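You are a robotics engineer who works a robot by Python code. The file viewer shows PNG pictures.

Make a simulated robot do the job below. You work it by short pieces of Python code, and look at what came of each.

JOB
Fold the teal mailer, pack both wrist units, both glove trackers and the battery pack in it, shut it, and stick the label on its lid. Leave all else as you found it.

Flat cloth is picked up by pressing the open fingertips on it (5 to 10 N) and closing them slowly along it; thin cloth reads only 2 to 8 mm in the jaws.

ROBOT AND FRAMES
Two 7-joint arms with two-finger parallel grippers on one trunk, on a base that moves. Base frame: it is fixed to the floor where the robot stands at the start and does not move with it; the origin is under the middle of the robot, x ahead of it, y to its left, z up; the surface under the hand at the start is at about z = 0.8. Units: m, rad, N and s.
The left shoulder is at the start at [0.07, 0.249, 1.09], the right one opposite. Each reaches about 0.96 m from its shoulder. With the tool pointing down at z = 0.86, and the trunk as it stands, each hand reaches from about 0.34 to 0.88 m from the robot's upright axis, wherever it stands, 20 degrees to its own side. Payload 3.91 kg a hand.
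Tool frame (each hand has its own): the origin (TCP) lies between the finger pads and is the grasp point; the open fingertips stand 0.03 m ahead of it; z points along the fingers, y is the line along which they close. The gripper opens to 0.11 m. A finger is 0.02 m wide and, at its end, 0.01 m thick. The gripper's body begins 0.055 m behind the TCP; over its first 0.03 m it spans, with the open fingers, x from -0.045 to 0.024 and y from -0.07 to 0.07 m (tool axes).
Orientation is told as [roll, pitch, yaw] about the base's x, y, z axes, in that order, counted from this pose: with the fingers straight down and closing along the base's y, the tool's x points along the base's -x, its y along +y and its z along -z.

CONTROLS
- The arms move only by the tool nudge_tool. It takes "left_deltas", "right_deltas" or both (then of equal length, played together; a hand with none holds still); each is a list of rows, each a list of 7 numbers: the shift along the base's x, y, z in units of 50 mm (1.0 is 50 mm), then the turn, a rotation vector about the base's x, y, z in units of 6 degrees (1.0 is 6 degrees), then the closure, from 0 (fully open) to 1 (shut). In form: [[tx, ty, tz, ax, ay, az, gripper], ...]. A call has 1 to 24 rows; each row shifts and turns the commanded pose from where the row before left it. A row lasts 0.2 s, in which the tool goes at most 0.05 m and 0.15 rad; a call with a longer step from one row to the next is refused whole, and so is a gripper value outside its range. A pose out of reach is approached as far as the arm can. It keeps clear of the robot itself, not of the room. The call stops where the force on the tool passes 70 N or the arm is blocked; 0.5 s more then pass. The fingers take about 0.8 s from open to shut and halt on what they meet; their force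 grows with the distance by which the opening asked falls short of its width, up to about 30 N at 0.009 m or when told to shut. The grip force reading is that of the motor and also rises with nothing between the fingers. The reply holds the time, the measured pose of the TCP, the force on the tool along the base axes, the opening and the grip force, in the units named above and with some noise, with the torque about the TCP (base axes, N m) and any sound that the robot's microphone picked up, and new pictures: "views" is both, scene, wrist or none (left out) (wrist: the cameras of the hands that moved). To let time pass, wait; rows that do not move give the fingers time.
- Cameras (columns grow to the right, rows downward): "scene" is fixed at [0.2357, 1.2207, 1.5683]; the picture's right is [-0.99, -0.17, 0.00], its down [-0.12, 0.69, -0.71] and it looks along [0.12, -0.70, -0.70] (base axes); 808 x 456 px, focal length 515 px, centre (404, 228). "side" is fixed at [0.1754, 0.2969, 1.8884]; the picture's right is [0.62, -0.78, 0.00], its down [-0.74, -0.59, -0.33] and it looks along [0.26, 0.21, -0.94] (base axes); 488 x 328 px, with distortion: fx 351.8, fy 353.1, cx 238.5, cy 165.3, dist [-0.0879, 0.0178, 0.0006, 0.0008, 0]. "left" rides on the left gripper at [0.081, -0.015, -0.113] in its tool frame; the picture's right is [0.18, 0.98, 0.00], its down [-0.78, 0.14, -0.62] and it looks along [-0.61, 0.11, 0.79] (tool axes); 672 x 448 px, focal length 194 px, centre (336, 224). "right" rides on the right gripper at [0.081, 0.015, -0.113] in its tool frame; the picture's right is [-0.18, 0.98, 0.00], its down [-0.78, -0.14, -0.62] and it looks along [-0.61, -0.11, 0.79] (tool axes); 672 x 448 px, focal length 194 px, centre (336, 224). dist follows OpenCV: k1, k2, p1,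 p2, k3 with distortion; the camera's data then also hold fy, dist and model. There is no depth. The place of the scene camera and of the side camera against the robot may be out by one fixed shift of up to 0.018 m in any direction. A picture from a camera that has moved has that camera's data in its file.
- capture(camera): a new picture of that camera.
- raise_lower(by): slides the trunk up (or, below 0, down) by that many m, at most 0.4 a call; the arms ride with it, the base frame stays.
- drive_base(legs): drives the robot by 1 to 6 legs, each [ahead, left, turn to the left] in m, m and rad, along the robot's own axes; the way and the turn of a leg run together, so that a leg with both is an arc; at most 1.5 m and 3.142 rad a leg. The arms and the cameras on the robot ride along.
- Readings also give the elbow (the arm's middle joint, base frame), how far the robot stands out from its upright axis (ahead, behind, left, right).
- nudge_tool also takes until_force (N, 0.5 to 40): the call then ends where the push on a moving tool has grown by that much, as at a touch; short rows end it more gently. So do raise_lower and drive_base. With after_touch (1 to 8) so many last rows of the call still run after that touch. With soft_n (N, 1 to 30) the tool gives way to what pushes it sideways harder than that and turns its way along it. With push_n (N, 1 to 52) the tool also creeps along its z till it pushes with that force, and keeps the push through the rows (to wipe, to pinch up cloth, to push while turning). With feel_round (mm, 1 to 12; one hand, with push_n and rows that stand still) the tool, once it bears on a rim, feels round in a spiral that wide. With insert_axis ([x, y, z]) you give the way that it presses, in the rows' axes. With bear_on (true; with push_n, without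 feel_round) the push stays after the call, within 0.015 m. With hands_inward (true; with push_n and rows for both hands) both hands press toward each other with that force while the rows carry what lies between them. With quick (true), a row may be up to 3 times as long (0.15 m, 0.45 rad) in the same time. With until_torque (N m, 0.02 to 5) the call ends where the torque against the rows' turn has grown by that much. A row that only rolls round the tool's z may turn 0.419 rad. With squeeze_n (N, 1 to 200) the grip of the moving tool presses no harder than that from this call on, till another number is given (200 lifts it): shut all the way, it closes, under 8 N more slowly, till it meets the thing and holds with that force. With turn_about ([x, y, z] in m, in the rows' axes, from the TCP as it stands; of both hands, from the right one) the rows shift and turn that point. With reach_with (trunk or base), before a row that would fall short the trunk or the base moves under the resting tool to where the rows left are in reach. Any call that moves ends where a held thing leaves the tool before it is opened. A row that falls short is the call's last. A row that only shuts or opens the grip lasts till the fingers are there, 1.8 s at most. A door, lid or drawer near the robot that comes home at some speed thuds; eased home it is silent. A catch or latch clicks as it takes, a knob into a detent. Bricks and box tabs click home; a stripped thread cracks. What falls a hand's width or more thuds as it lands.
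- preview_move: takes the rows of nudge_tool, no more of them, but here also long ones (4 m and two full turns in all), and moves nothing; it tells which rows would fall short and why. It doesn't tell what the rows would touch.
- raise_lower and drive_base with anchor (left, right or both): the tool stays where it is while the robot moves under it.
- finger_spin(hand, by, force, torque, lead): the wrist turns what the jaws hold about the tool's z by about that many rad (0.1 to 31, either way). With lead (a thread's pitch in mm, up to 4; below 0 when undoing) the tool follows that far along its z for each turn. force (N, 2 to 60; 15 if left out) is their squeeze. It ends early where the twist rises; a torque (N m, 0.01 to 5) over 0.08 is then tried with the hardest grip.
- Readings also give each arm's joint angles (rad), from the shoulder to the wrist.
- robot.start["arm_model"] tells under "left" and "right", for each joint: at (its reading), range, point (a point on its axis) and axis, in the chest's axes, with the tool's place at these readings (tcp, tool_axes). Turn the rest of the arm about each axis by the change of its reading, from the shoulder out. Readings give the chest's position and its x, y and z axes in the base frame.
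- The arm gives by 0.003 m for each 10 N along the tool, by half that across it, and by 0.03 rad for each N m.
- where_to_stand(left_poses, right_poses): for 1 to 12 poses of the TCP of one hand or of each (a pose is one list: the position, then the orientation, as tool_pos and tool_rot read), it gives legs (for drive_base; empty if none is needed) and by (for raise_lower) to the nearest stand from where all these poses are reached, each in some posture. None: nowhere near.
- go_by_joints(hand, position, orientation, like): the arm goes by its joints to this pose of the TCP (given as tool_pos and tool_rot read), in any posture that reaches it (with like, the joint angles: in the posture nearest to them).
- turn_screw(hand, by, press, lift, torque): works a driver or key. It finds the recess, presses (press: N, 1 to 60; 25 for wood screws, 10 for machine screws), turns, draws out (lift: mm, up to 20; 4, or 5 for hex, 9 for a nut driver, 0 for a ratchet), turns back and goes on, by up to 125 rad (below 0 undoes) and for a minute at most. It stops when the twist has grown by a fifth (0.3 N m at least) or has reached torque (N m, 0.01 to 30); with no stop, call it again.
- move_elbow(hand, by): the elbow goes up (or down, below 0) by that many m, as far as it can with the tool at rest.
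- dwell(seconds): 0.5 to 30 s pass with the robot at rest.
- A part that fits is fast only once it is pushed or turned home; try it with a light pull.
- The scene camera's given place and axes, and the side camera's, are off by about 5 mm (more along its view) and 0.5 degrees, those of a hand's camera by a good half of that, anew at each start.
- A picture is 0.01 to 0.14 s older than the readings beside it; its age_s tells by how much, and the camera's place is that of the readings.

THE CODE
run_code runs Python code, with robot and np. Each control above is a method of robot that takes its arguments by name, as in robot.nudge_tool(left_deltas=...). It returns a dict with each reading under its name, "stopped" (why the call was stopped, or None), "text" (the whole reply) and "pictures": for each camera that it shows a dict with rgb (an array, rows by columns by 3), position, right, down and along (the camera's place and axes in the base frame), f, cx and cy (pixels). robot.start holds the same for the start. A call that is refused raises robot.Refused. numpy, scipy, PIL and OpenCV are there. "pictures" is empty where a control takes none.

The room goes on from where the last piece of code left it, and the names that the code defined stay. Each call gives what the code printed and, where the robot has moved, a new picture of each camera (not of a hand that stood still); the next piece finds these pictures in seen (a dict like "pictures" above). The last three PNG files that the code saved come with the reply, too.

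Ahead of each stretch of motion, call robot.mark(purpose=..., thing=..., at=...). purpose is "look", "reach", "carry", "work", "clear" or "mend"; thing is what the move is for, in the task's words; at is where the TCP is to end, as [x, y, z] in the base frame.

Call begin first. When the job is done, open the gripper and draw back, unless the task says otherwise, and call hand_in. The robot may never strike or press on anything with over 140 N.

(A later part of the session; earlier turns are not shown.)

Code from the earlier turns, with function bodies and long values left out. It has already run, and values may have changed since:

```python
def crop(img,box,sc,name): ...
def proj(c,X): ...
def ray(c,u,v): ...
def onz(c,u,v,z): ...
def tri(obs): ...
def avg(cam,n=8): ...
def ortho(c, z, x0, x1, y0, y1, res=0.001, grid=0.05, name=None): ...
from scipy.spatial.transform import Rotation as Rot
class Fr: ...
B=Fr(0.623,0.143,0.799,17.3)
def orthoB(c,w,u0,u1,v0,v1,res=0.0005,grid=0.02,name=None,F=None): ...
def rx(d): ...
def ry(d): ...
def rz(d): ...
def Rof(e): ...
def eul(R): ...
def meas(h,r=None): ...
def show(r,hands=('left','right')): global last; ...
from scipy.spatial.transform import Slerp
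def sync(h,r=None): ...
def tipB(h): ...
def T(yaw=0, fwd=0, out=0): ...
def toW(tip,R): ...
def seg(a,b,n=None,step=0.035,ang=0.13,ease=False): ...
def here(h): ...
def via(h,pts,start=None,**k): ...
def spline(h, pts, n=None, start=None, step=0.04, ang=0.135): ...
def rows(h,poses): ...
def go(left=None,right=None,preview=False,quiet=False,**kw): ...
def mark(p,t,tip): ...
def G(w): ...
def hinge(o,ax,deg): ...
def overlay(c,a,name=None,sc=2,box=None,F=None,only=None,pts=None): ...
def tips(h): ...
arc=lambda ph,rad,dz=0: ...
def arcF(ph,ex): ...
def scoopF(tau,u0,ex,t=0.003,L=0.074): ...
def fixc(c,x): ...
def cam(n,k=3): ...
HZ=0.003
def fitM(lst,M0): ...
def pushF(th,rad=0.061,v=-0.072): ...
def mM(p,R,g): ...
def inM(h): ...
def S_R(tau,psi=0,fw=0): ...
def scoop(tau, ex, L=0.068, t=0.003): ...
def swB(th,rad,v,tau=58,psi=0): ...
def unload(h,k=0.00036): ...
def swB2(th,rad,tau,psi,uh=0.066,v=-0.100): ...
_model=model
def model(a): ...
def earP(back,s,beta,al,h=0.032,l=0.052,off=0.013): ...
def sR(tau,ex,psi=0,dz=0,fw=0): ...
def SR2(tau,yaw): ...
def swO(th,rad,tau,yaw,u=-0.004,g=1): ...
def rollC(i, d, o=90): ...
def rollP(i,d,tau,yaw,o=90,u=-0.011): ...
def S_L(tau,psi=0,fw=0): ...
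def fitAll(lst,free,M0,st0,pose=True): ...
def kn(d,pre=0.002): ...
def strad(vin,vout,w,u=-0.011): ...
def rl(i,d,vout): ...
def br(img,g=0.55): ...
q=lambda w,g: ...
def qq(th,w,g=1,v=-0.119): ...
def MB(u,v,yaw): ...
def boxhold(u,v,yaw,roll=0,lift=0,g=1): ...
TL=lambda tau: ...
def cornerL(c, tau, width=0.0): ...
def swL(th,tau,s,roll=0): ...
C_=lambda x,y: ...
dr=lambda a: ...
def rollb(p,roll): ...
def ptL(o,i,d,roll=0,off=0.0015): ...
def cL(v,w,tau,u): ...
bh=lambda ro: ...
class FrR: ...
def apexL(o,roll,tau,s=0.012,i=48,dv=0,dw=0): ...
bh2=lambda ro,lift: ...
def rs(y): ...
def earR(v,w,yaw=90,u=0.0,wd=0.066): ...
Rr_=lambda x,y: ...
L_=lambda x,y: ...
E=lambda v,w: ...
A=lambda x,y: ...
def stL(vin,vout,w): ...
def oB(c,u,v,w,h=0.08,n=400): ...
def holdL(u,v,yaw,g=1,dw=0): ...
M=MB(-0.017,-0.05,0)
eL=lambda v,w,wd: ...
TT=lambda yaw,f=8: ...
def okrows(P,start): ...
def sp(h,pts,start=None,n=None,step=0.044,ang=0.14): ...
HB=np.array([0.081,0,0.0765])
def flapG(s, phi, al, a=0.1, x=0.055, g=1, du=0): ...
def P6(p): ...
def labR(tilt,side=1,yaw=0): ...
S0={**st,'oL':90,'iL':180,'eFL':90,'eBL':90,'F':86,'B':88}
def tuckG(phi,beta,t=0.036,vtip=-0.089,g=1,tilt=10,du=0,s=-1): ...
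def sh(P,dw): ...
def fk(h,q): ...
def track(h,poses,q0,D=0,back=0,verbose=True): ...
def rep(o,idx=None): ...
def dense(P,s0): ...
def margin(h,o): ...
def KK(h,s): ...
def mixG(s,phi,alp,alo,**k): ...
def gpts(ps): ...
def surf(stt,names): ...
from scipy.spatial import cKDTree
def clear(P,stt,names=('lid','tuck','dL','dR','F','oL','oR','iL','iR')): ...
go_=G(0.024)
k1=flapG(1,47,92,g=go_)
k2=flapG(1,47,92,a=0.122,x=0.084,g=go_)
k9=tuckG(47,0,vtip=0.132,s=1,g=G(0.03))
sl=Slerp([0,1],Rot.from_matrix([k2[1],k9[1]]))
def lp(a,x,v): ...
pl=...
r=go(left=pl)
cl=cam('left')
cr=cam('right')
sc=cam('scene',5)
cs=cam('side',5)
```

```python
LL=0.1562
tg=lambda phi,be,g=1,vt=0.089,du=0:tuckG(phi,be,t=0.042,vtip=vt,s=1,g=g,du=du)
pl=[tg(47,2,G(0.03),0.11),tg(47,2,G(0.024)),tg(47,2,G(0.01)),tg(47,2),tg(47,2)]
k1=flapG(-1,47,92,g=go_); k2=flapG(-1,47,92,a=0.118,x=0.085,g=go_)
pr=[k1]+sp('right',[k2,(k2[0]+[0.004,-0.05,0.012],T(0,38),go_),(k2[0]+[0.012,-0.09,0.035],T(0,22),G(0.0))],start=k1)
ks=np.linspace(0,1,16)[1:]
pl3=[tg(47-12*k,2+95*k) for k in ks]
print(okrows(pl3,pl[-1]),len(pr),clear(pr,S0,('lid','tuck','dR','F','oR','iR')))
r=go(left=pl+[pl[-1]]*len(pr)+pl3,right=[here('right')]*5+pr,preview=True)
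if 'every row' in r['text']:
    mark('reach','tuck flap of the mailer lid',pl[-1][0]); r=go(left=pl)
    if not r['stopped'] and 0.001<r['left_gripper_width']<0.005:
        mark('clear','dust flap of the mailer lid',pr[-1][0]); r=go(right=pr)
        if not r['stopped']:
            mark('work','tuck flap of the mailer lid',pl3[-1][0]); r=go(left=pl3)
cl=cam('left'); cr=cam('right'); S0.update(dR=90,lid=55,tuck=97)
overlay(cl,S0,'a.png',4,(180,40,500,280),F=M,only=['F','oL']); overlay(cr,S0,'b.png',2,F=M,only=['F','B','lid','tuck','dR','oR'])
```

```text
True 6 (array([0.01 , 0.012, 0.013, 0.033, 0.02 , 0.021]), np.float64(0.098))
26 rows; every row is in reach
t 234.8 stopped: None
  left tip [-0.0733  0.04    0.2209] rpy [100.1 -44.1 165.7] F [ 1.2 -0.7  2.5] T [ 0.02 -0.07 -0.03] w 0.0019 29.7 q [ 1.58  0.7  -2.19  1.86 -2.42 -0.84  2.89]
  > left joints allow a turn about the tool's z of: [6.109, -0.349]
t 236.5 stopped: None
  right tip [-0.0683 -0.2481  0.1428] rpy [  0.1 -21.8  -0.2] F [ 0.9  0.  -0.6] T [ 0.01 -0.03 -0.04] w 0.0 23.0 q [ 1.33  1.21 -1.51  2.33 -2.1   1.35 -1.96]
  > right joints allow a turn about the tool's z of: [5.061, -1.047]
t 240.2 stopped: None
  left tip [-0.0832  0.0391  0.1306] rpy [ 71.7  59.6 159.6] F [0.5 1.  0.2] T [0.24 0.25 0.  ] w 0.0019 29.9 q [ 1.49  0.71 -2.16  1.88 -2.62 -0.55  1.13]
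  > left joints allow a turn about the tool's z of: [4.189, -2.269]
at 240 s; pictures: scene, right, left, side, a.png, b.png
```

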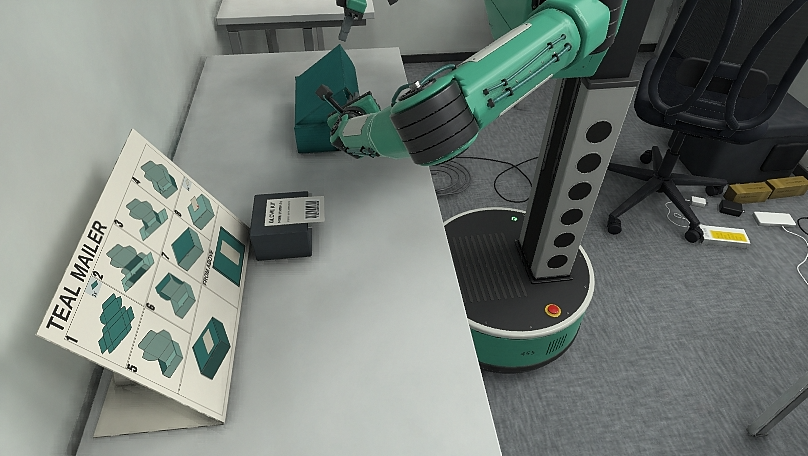

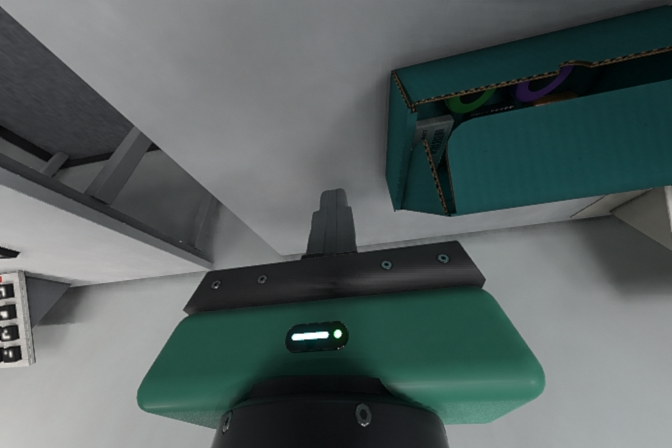

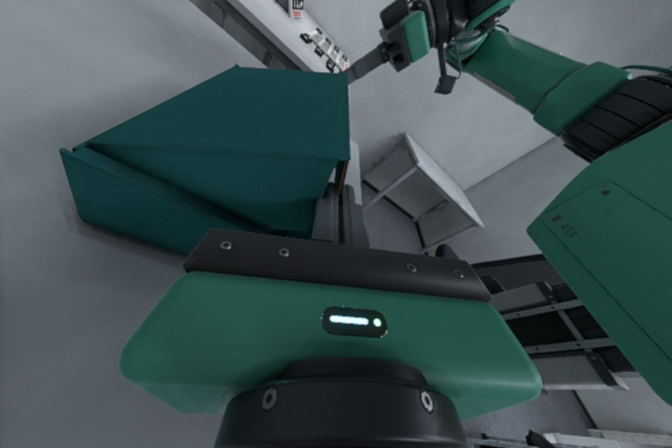

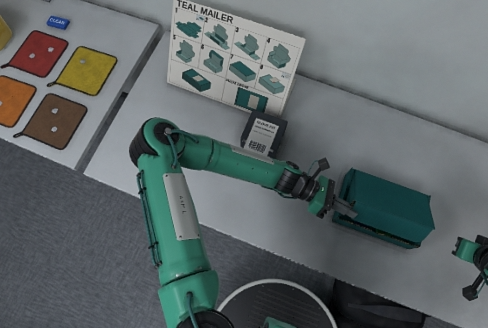

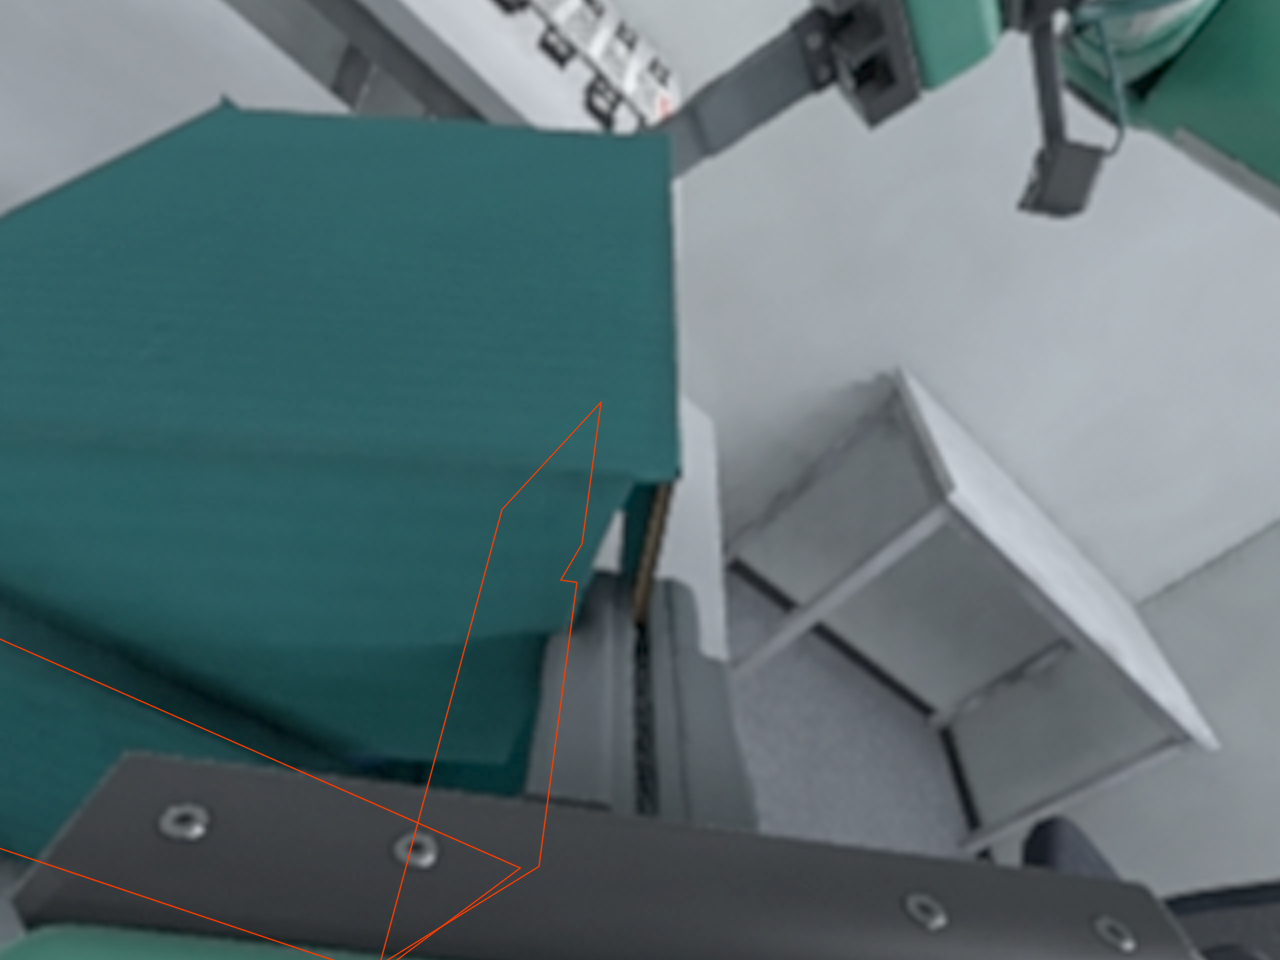

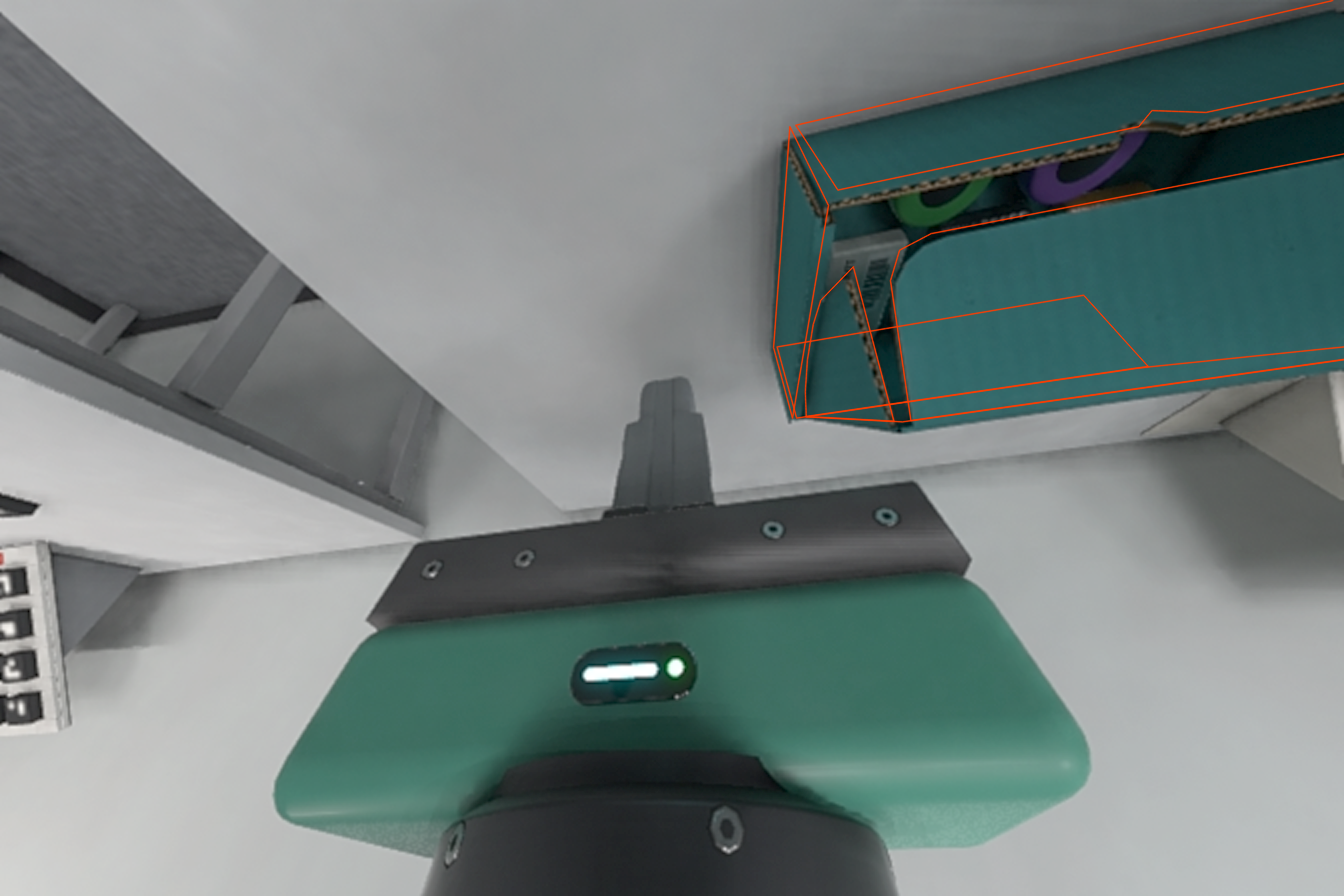

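```python
_model2=model
def model(a):
    g=lambda k:a.get(k,0.)
    Pn=_model(a); Ll=g('LL') or 0.156; Lt=g('LT') or 0.067; e=0.155+Ll
    def add(n,Mx,pts):
        X=np.array([[u,v,HZ,1] for u,v in pts]); Pn[n]=(X@Mx.T)[:,:3]
    K=hinge((.08,0,HZ),(0,-1,0),g('B')); L=K@hinge((.155,0,HZ),(0,-1,0),g('lid')); add('lid',L,[(.155,-.113),(e,-.113),(e,.113),(.155,.113)])
    Tk=L@hinge((e,0,HZ),(0,-1,0),g('tuck')); t=e+Lt; add('tuck',Tk,[(e,-.11),(t-.015,-.109),(t-.004,-.104),(t,-.092),(t,.092),(t-.004,.104),(t-.015,.109),(e,.11)])
    for s,n in ((1,'L'),(-1,'R')):
        add('d'+n,L@hinge((0,s*.113,HZ),(s,0,0),g('d'+n)),[(.156,s*.113),(.163,s*.132),(.18,s*.153),(.205,s*.172),(.226,s*.181),(.281,s*.181),(.305,s*.113)])
    return Pn
cs=cam('side',8); sc=cam('scene',8); cr=cam('right',5); cl=cam('left',5)
crop(br(cr['rgb'],0.6),(380,0,672,230),5,'a.png'); crop(br(cs['rgb'],0.7),(320,155,450,260),10,'b.png'); crop(br(sc['rgb'],0.7),(285,35,375,165),9,'c.png')
```

```text
at 240 s; pictures: a.png, b.png, c.png
```

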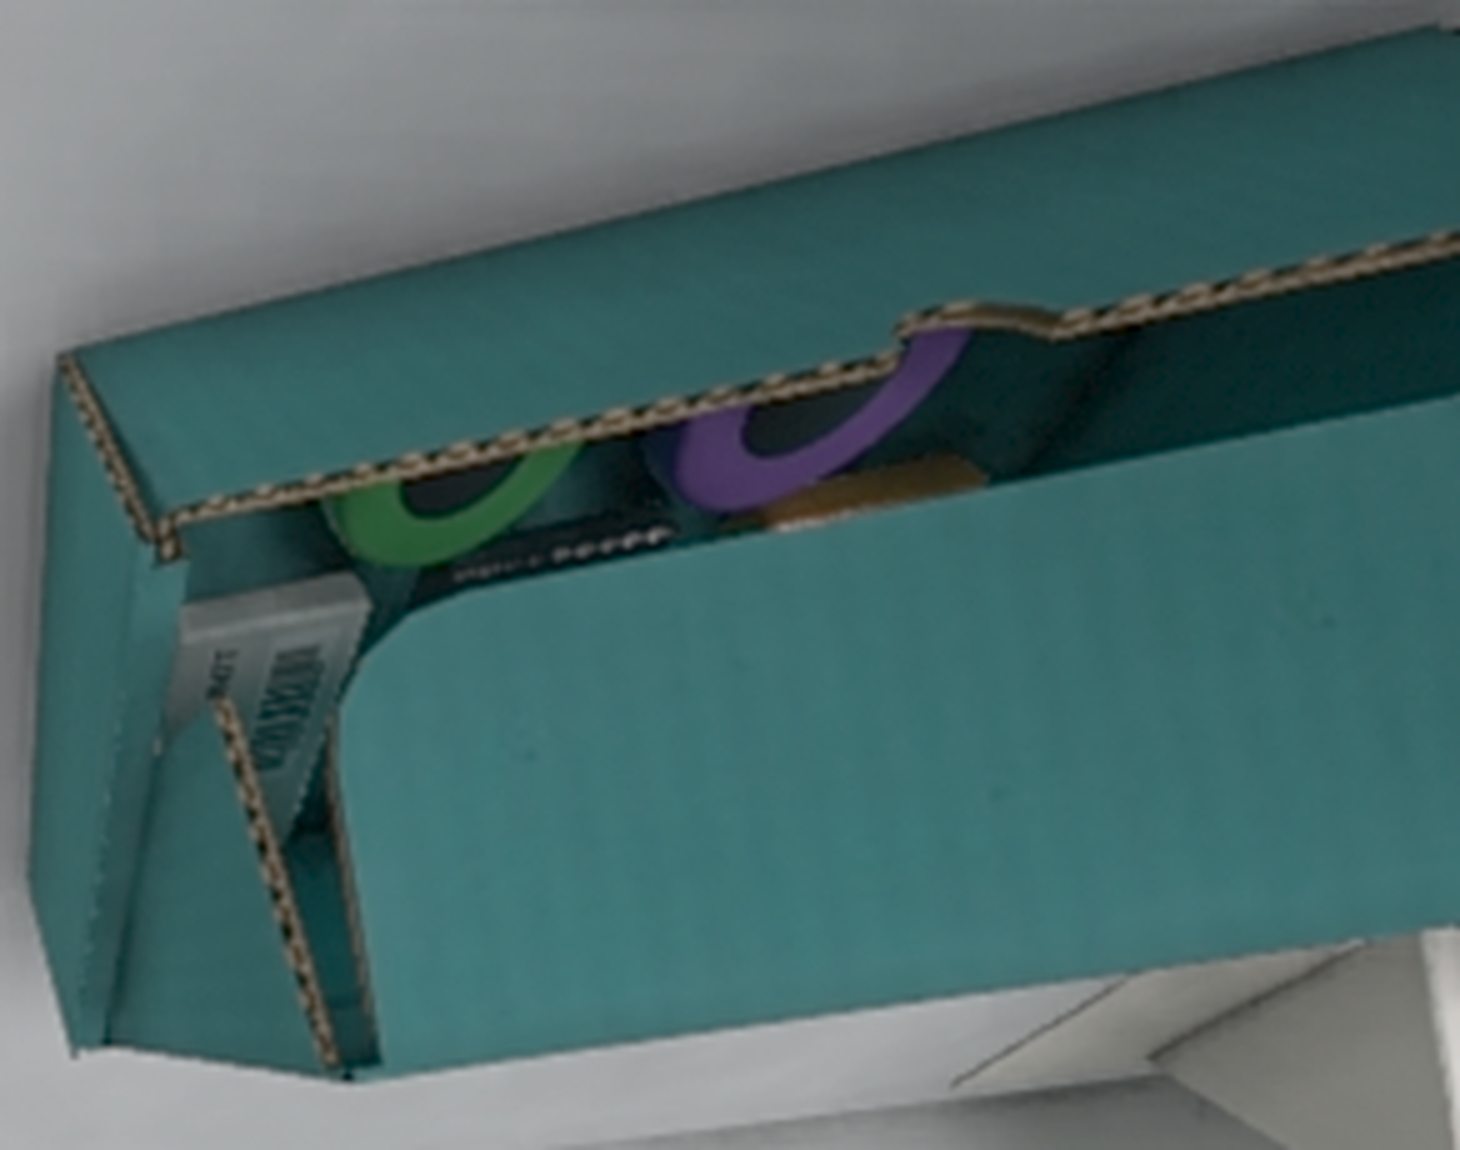

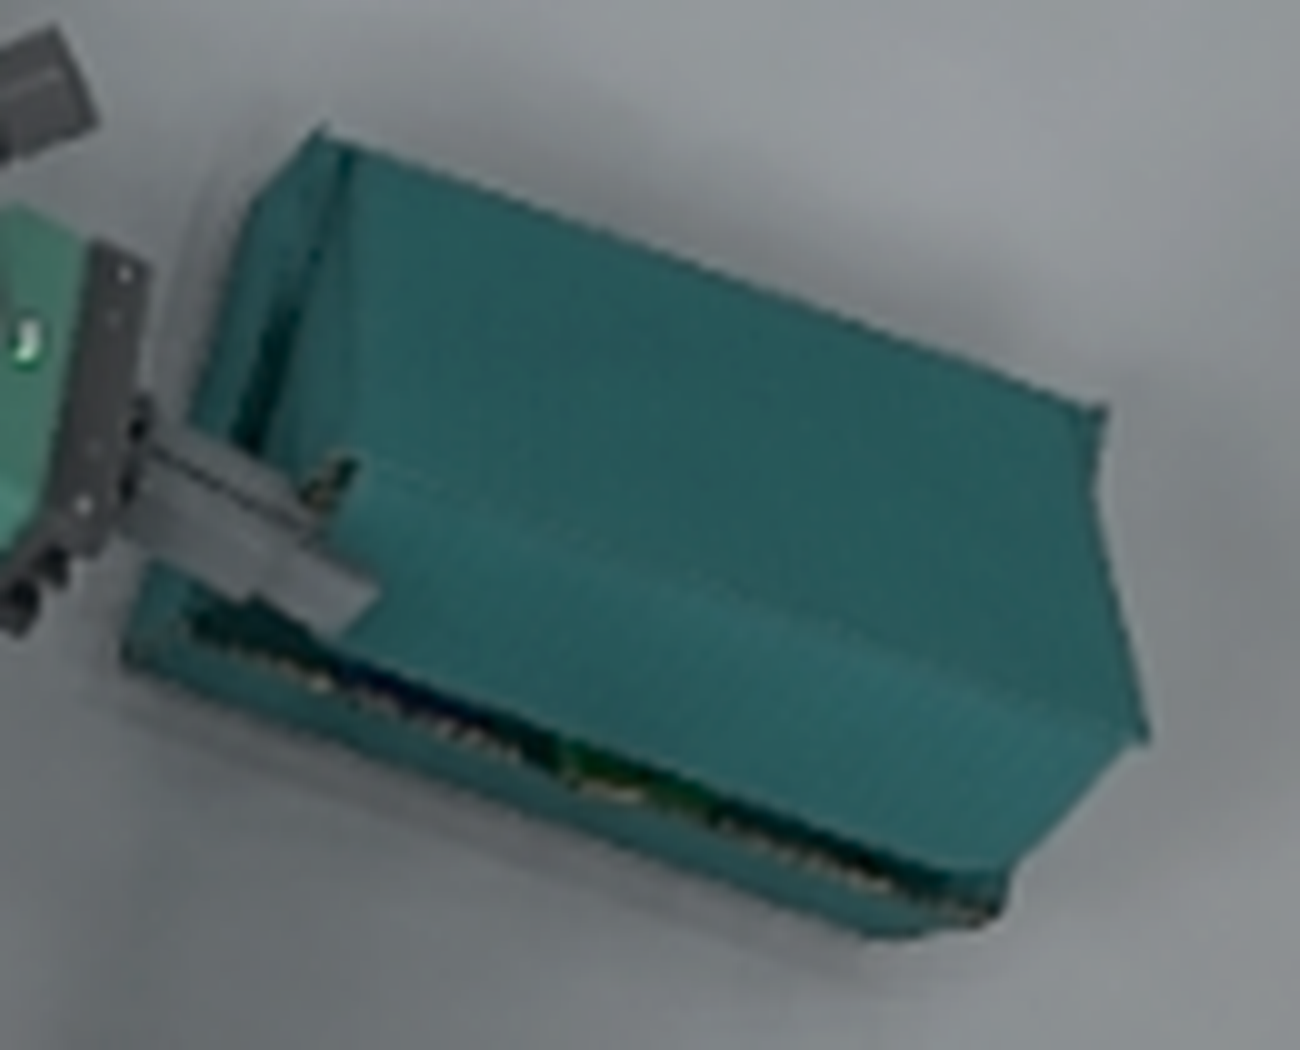

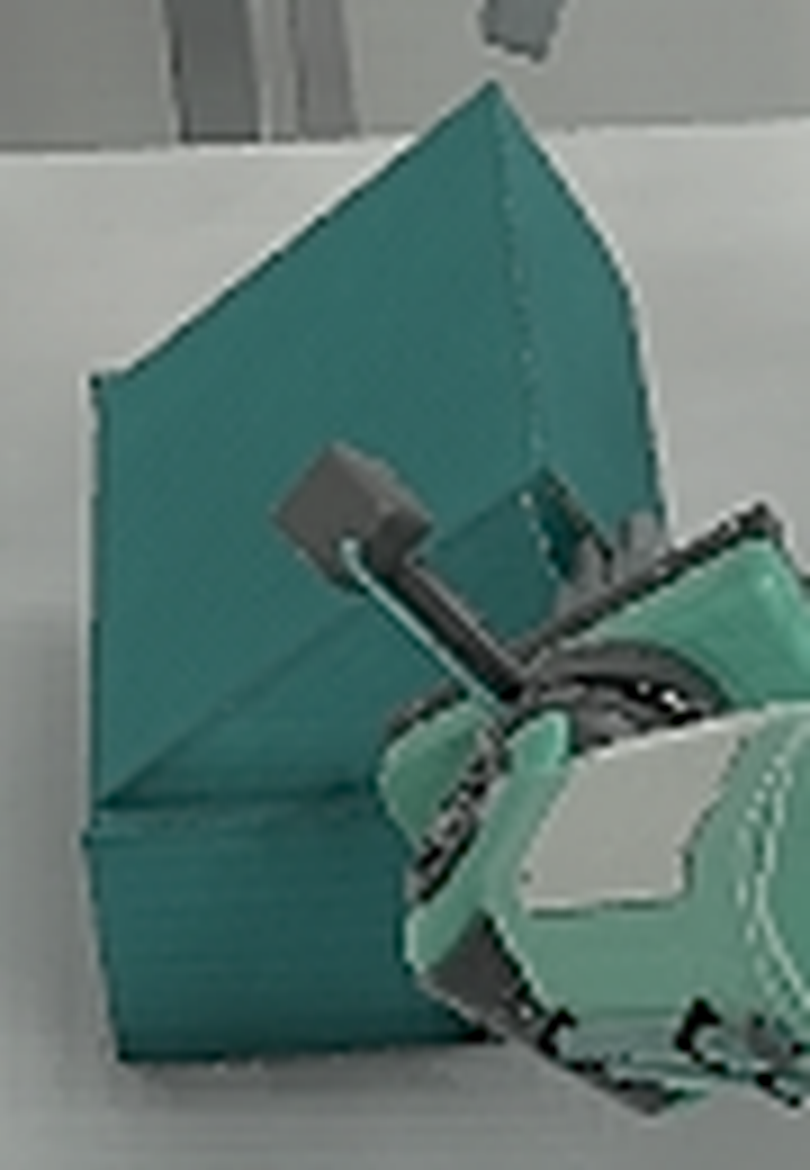

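```python
RA=lambda x,y:(380+x/5,y/5); SA=lambda x,y:(320+x/10,155+y/10); CA_=lambda x,y:(285+x/9,35+y/9)
lst=[(cr,('floor',0),*RA(68,358)),(cr,('oR',1),*RA(150,545)),(cr,('F',1),*RA(172,520)),(cr,('F',2),*RA(893,362)),(cr,('F',4),*RA(1055,328)),(cr,('oR',2),*RA(78,1052)),(cr,('floor',3),*RA(33,880)),(cr,('floor',1),*RA(1442,28)),(cr,('lid',1),*RA(347,1075)),(cr,('dR',5),*RA(222,700)),
(cl,('oL',2),60.5,150),(cl,('floor',2),79.5,218),(cl,('oR',2),236.5,65.5),(cl,('lid',1),347,74.5),(cl,('lid',2),348,158.5),
(cs,('oL',2),*SA(322,128)),(cs,('oR',2),*SA(1104,410)),(cs,('lid',1),*SA(1147,738)),(cs,('floor',1),*SA(125,662)),(sc,('lid',1),*CA_(494,88)),(sc,('lid',2),*CA_(546,468)),(sc,('oL',2),*CA_(88,838)),(sc,('floor',2),*CA_(122,1058))]
Mf,sf=fitAll(lst,['F','B','lid'],M,{**S0,'B':92,'lid':53})
print({k:round(sf[k],1) for k in ('F','B','lid')})
def line_uw(obs,F):
    A=[];b=[]
    for c,x,y in obs:
        o=F.b(c['position']); d=F.R.T@ray(c,x,y); n=np.array([d[2],-d[0]]); n/=np.linalg.norm(n); A.append(n); b.append(n@o[[0,2]])
    s=np.linalg.lstsq(np.array(A),np.array(b),rcond=None)[0]; return s.round(4),(np.array(A)@s-b).round(4)
print('tip',line_uw([(cr,*RA(500,588)),(cr,*RA(1460,393)),(cs,*SA(450,678)),(cs,*SA(920,862))],Mf))
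print('wall',line_uw([(cr,*RA(230,503)),(cr,*RA(1460,240)),(cs,*SA(250,658)),(cs,*SA(410,720)),(cs,*SA(770,838))],Mf))
Pn=model(sf); print(Pn['lid'],Pn['F'][1]); print(Mf.b(M.w(inM('left')[0])),Mf.R.T@M.R@inM('left')[1])
for be in (90,93,96): print(be,model({**sf,'tuck':be})['tuck'][3])
```

```text
M [-0.0133 -0.0517] 0.66 {'F': 87, 'B': 91, 'lid': 54} [-1.6 -1.9  0.1  0.5 -0.3  0.4  0.8  0.5  1.   0.2 -0.1  0.6 -0.4 -0.1  3.5 -3.7 -1.  -0.5 -0.3 -3.4 -2.  -5.   0.7 -0.4 -3.2 -4.4 -0.6 -1.9  0.1 -1.2  0.7
  0.6 -0.4  0.1 -0.   1.4 -0.1  0.6  0.5 -0.3  0.2  0.9  0.2 -0.6  0.7  0.3]
{'F': np.float64(87.4), 'B': np.float64(91.0), 'lid': np.float64(53.9)}
tip (array([-0.0788,  0.1041]), array([ 0.0002, -0.0002,  0.0017, -0.0016]))
wall (array([-0.083 ,  0.0752]), array([-0.0003,  0.0003, -0.0006, -0.0015,  0.0022]))
[[ 0.0787 -0.113   0.078 ]
 [-0.0489 -0.113   0.1677]
 [-0.0489  0.113   0.1677]
 [ 0.0787  0.113   0.078 ]] [-0.0833 -0.12    0.0769]
[-0.0688  0.0916  0.1301] [[ 0.4715 -0.8773 -0.0894]
 [-0.1819  0.0025 -0.9833]
 [ 0.8629  0.4799 -0.1584]]
90 [-0.0874 -0.092   0.1129]
93 [-0.0845 -0.092   0.1109]
96 [-0.0815 -0.092   0.1092]
at 240 s; pictures: none, as the robot has not moved
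```

```python
def mN(p,R,g): return (B.b(Mf.w(p)),B.R.T@Mf.R@R,g)
RH=lambda w:mN((-0.054,-0.1275,w),T(0,0,15),1)
pr=sp('right',[mN((-0.055,-0.155,0.11),T(0,8,11),1),RH(0.088)],n=5)+[RH(0.080),RH(0.075),RH(0.071)]
pl=[tg(35-k*1.0,97+k*0.25) for k in range(1,7)]+[tg(29,98.5)]*2
pl+=[tg(28,99.5,du=0.002),tg(27,100,du=0.004),tg(26,100.5,du=0.006),tg(26,100.5,du=0.006)]
print(clear(pr,{**sf,'lid':60,'tuck':98},('lid','tuck','dR')))
mark('work','tuck flap of the mailer lid',pl[-1][0])
r=go(left=pl,right=pr,preview=True)
if 'every row' in r['text']:
    r=go(left=pl,right=pr)
    cs=cam('side',8); sc=cam('scene',8); cr=cam('right',5); cl=cam('left',5)
    crop(br(cr['rgb'],0.6),(300,40,672,300),4,'a.png'); crop(br(cs['rgb'],0.7),(320,155,450,260),10,'b.png'); crop(br(cl['rgb'],0.6),(220,60,420,260),6,'c.png')
```

```text
(array([0.065, 0.053, 0.041, 0.026, 0.009, 0.009, 0.009, 0.009]), np.float64(0.069))
12 rows; every row is in reach
t 242.8 stopped: None
  left tip [-0.0834  0.0419  0.1057] rpy [ 57.7  71.2 146.3] F [-2.8  2.3  1.4] T [ 0.33  0.15 -0.19] w 0.0019 30.0 q [ 1.44  0.71 -2.15  1.86 -2.62 -0.52  0.87]
  right tip [-0.0662 -0.177   0.076 ] rpy [14.9 -0.2  0.3] F [ 0.1 -1.7  8.4] T [ 0.07 -0.06  0.  ] w 0.0 23.5 q [ 1.25  1.03 -1.52  2.04 -1.68  1.22 -2.15]
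  > left joints allow a turn about the tool's z of: [4.014, -2.443]
  > right joints allow a turn about the tool's z of: [5.061, -0.698]
at 243 s; pictures: scene, right, left, side, a.png, b.png, c.png
```

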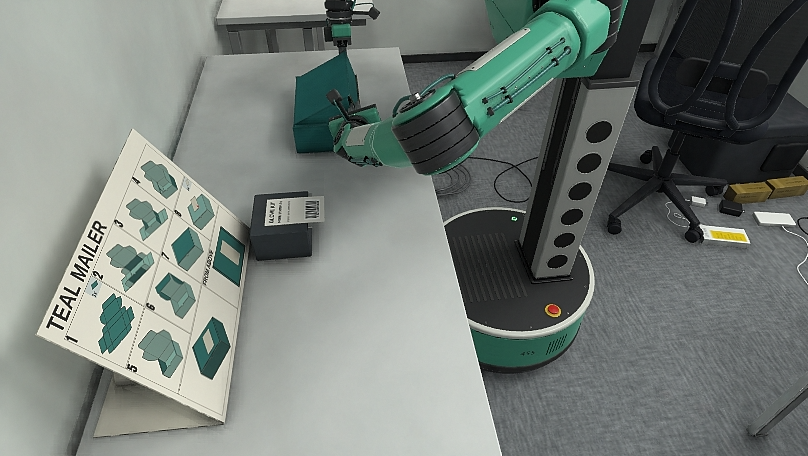

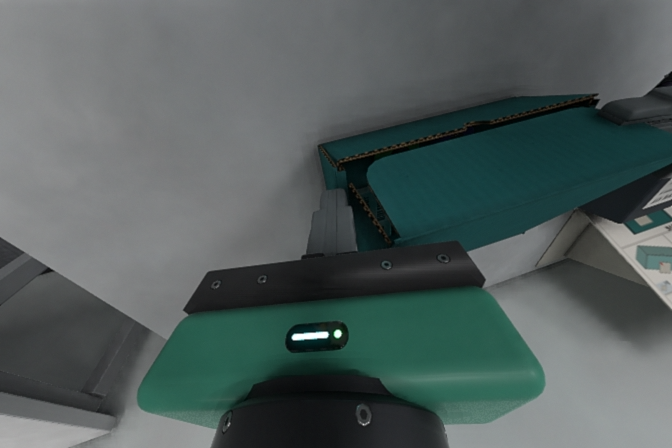

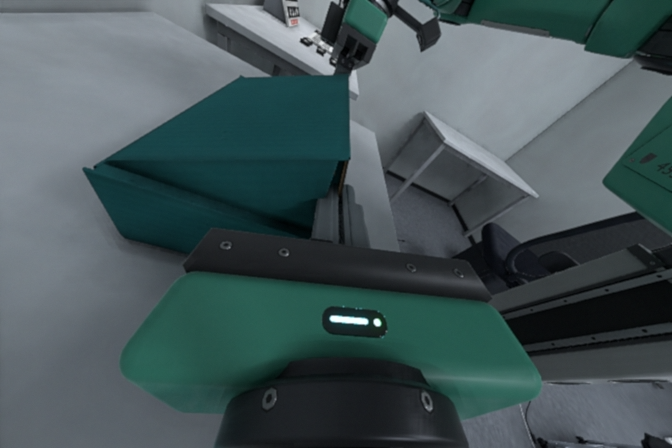

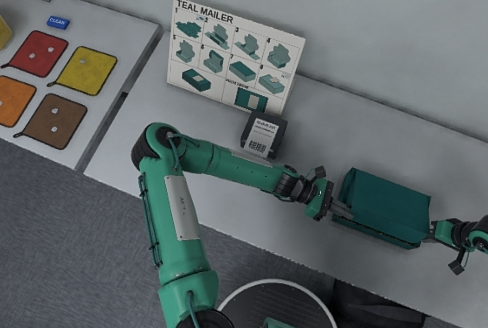

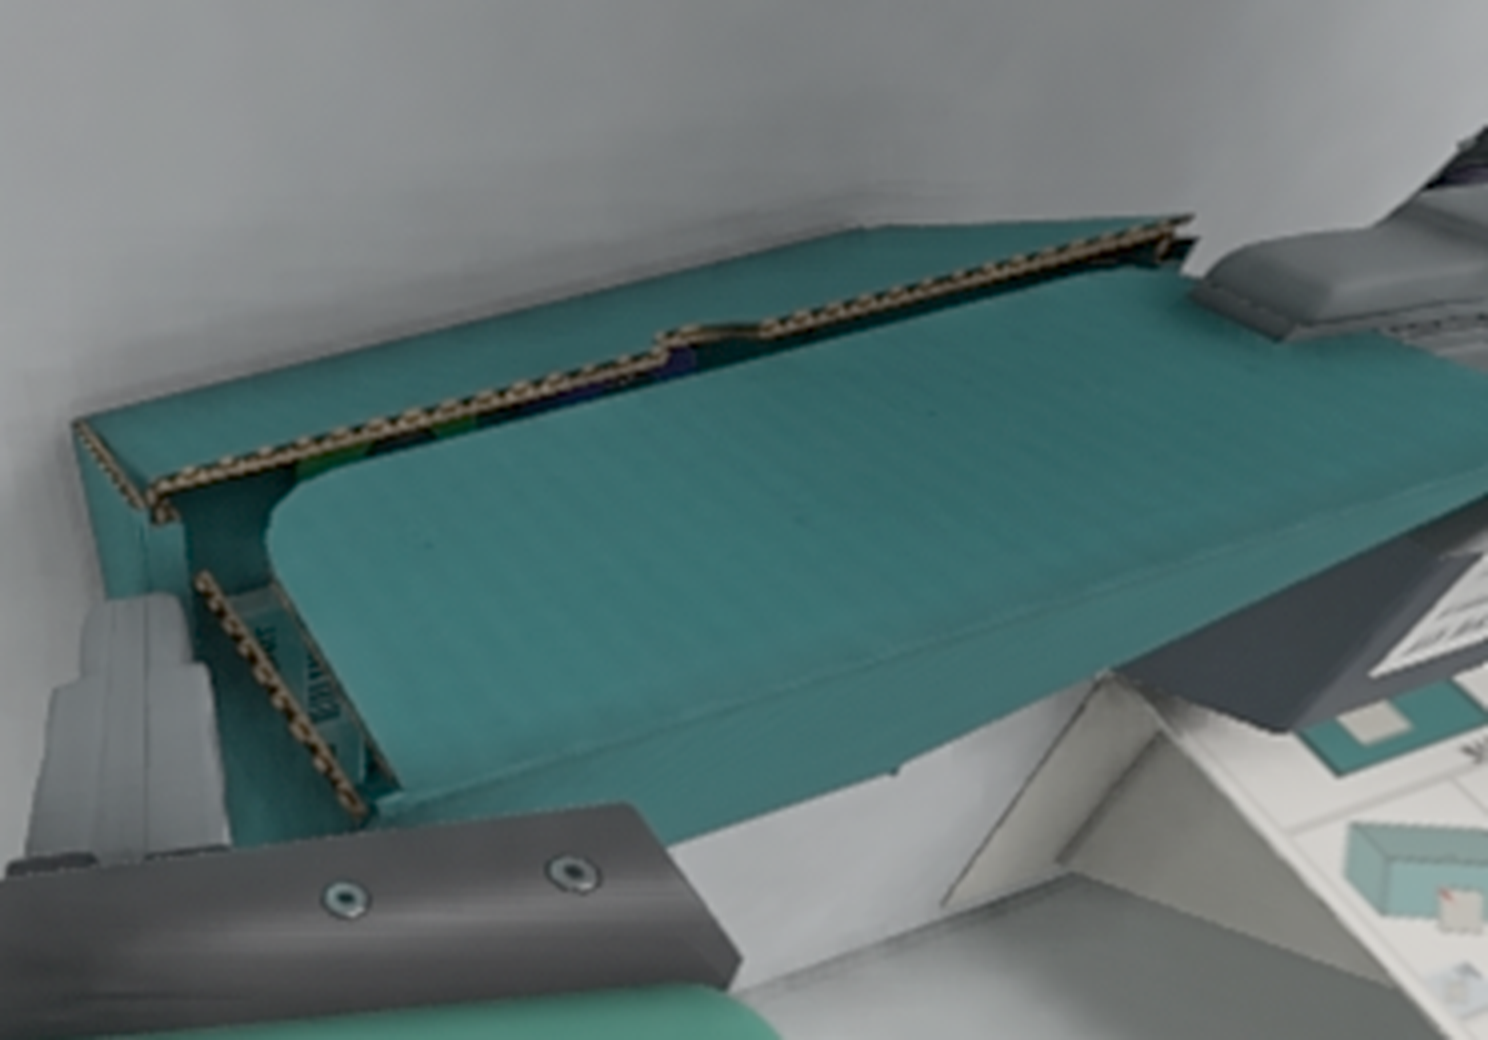

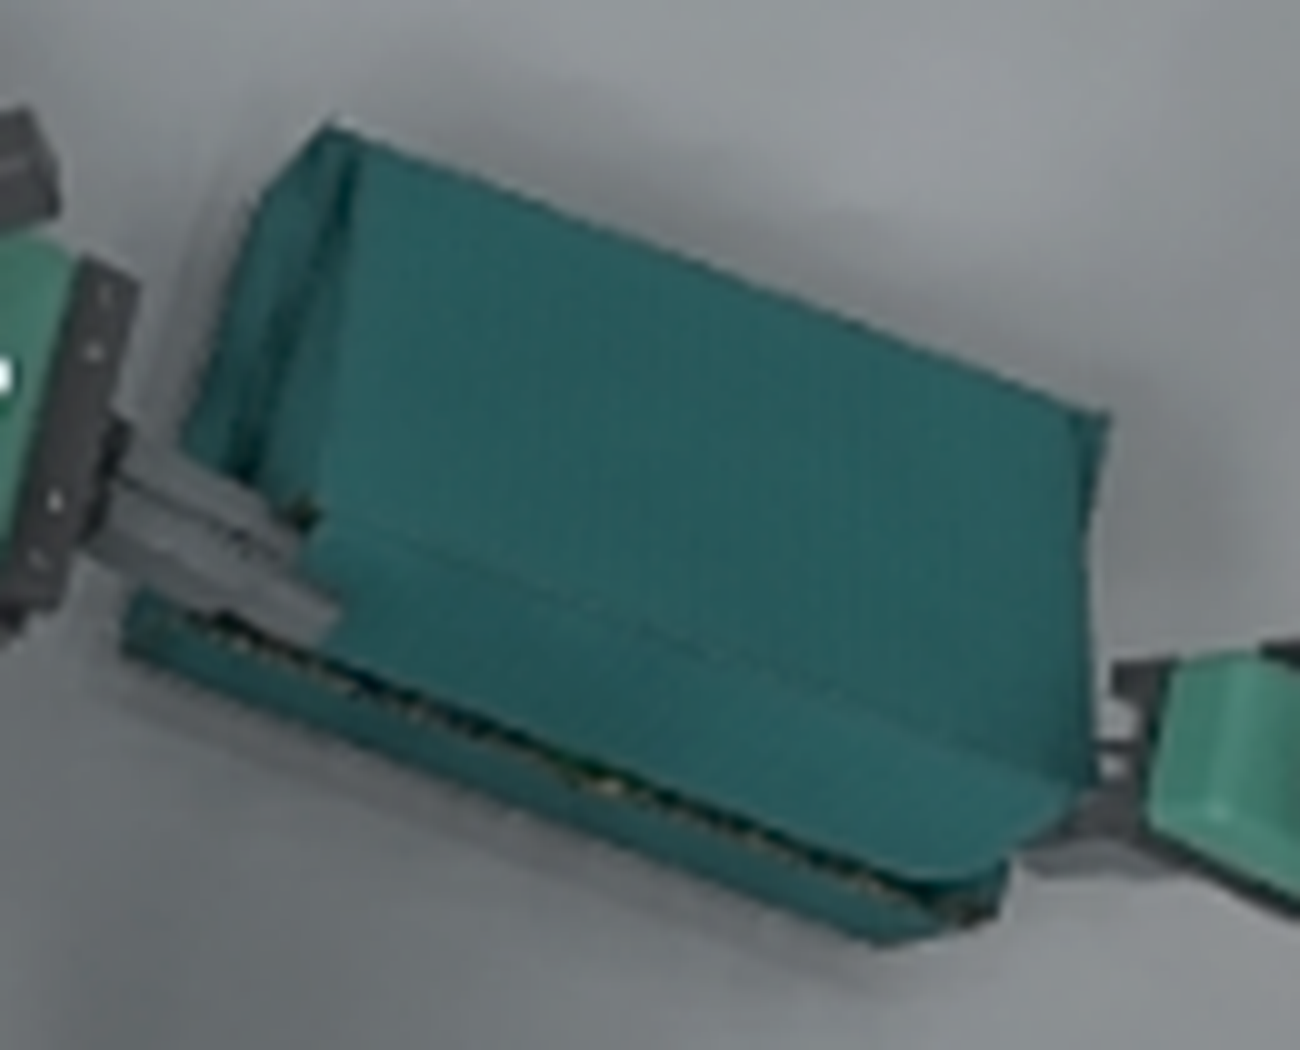

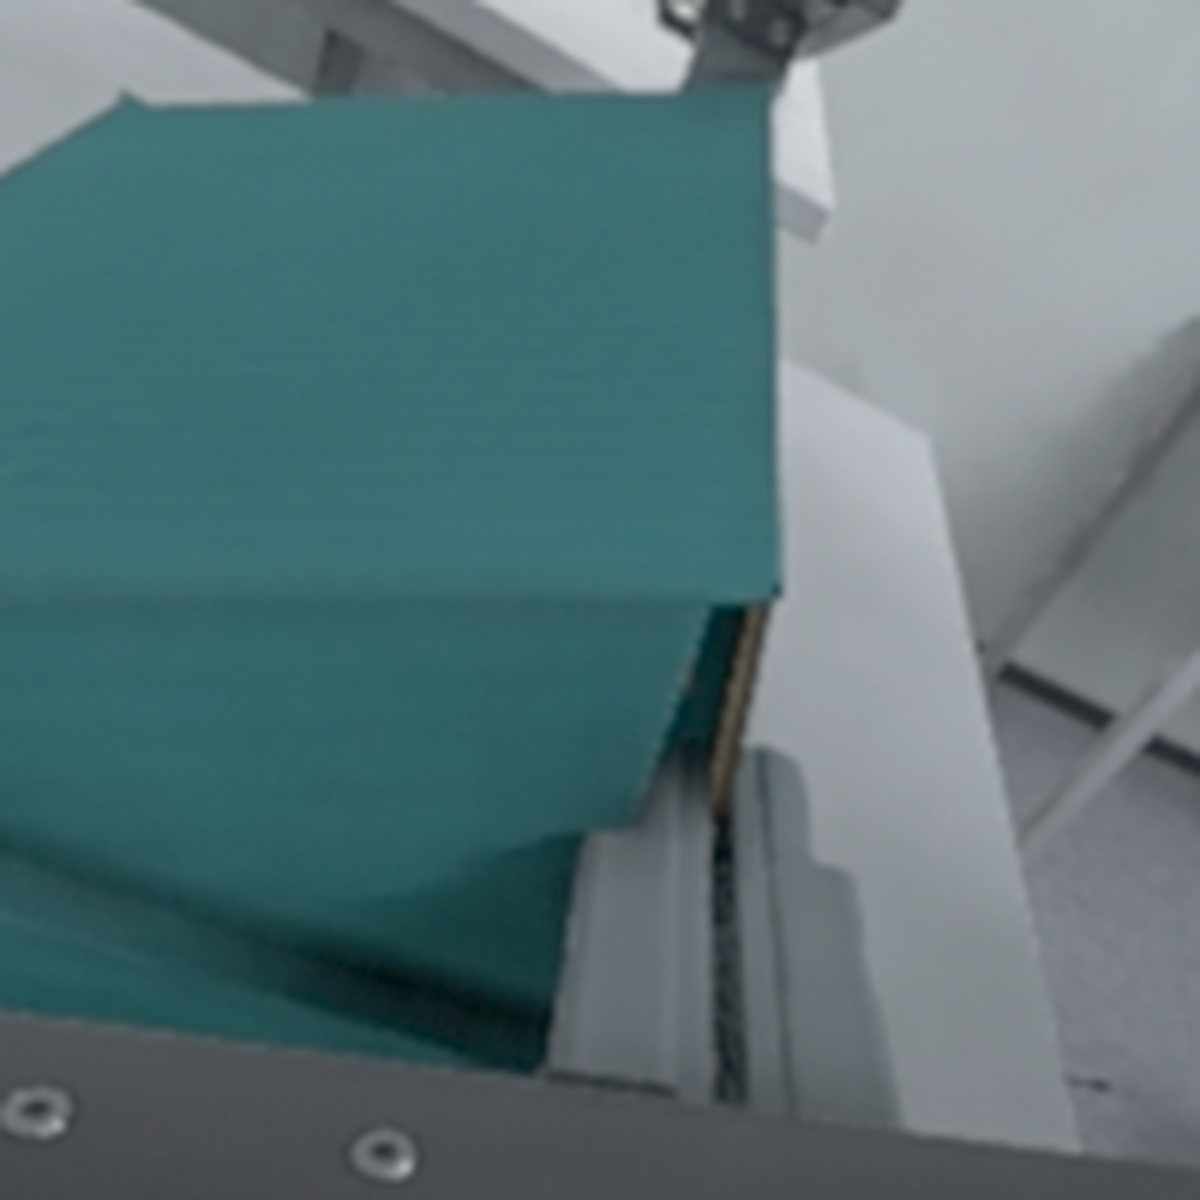

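```python
pl=[tg(25.6,102,du=0.007),tg(24.5,102.5,du=0.007),tg(23.4,102.5,du=0.007),tg(22.3,102.5,du=0.007)]
mark('work','tuck flap of the mailer lid',pl[-1][0])
r=go(left=pl,until_force=7); show(r,('right',))
cs=cam('side',8); cr=cam('right',5); cl=cam('left',5)
crop(br(cr['rgb'],0.6),(300,40,672,300),4,'a.png'); crop(br(cl['rgb'],0.6),(220,60,420,260),6,'c.png')
```

```text
t 244.1 stopped: None
  left tip [-0.081   0.0404  0.0959] rpy [ 46.5  75.3 135.5] F [-2.   0.3  0.1] T [ 0.06  0.38 -0.21] w 0.0019 29.5 q [ 1.43  0.7  -2.16  1.85 -2.57 -0.52  0.72]
  > left joints allow a turn about the tool's z of: [3.84, -2.618]
t 244.1 stopped: None
  right tip [-0.066  -0.177   0.0761] rpy [14.9 -0.2  0.5] F [-0.5 -0.2  8.5] T [ 0.08 -0.1  -0.04] w 0.0 22.8 q [ 1.25  1.03 -1.52  2.05 -1.68  1.22 -2.15]
  > left joints allow a turn about the tool's z of: [3.84, -2.618]
at 244 s; pictures: scene, left, side, a.png, c.png
```

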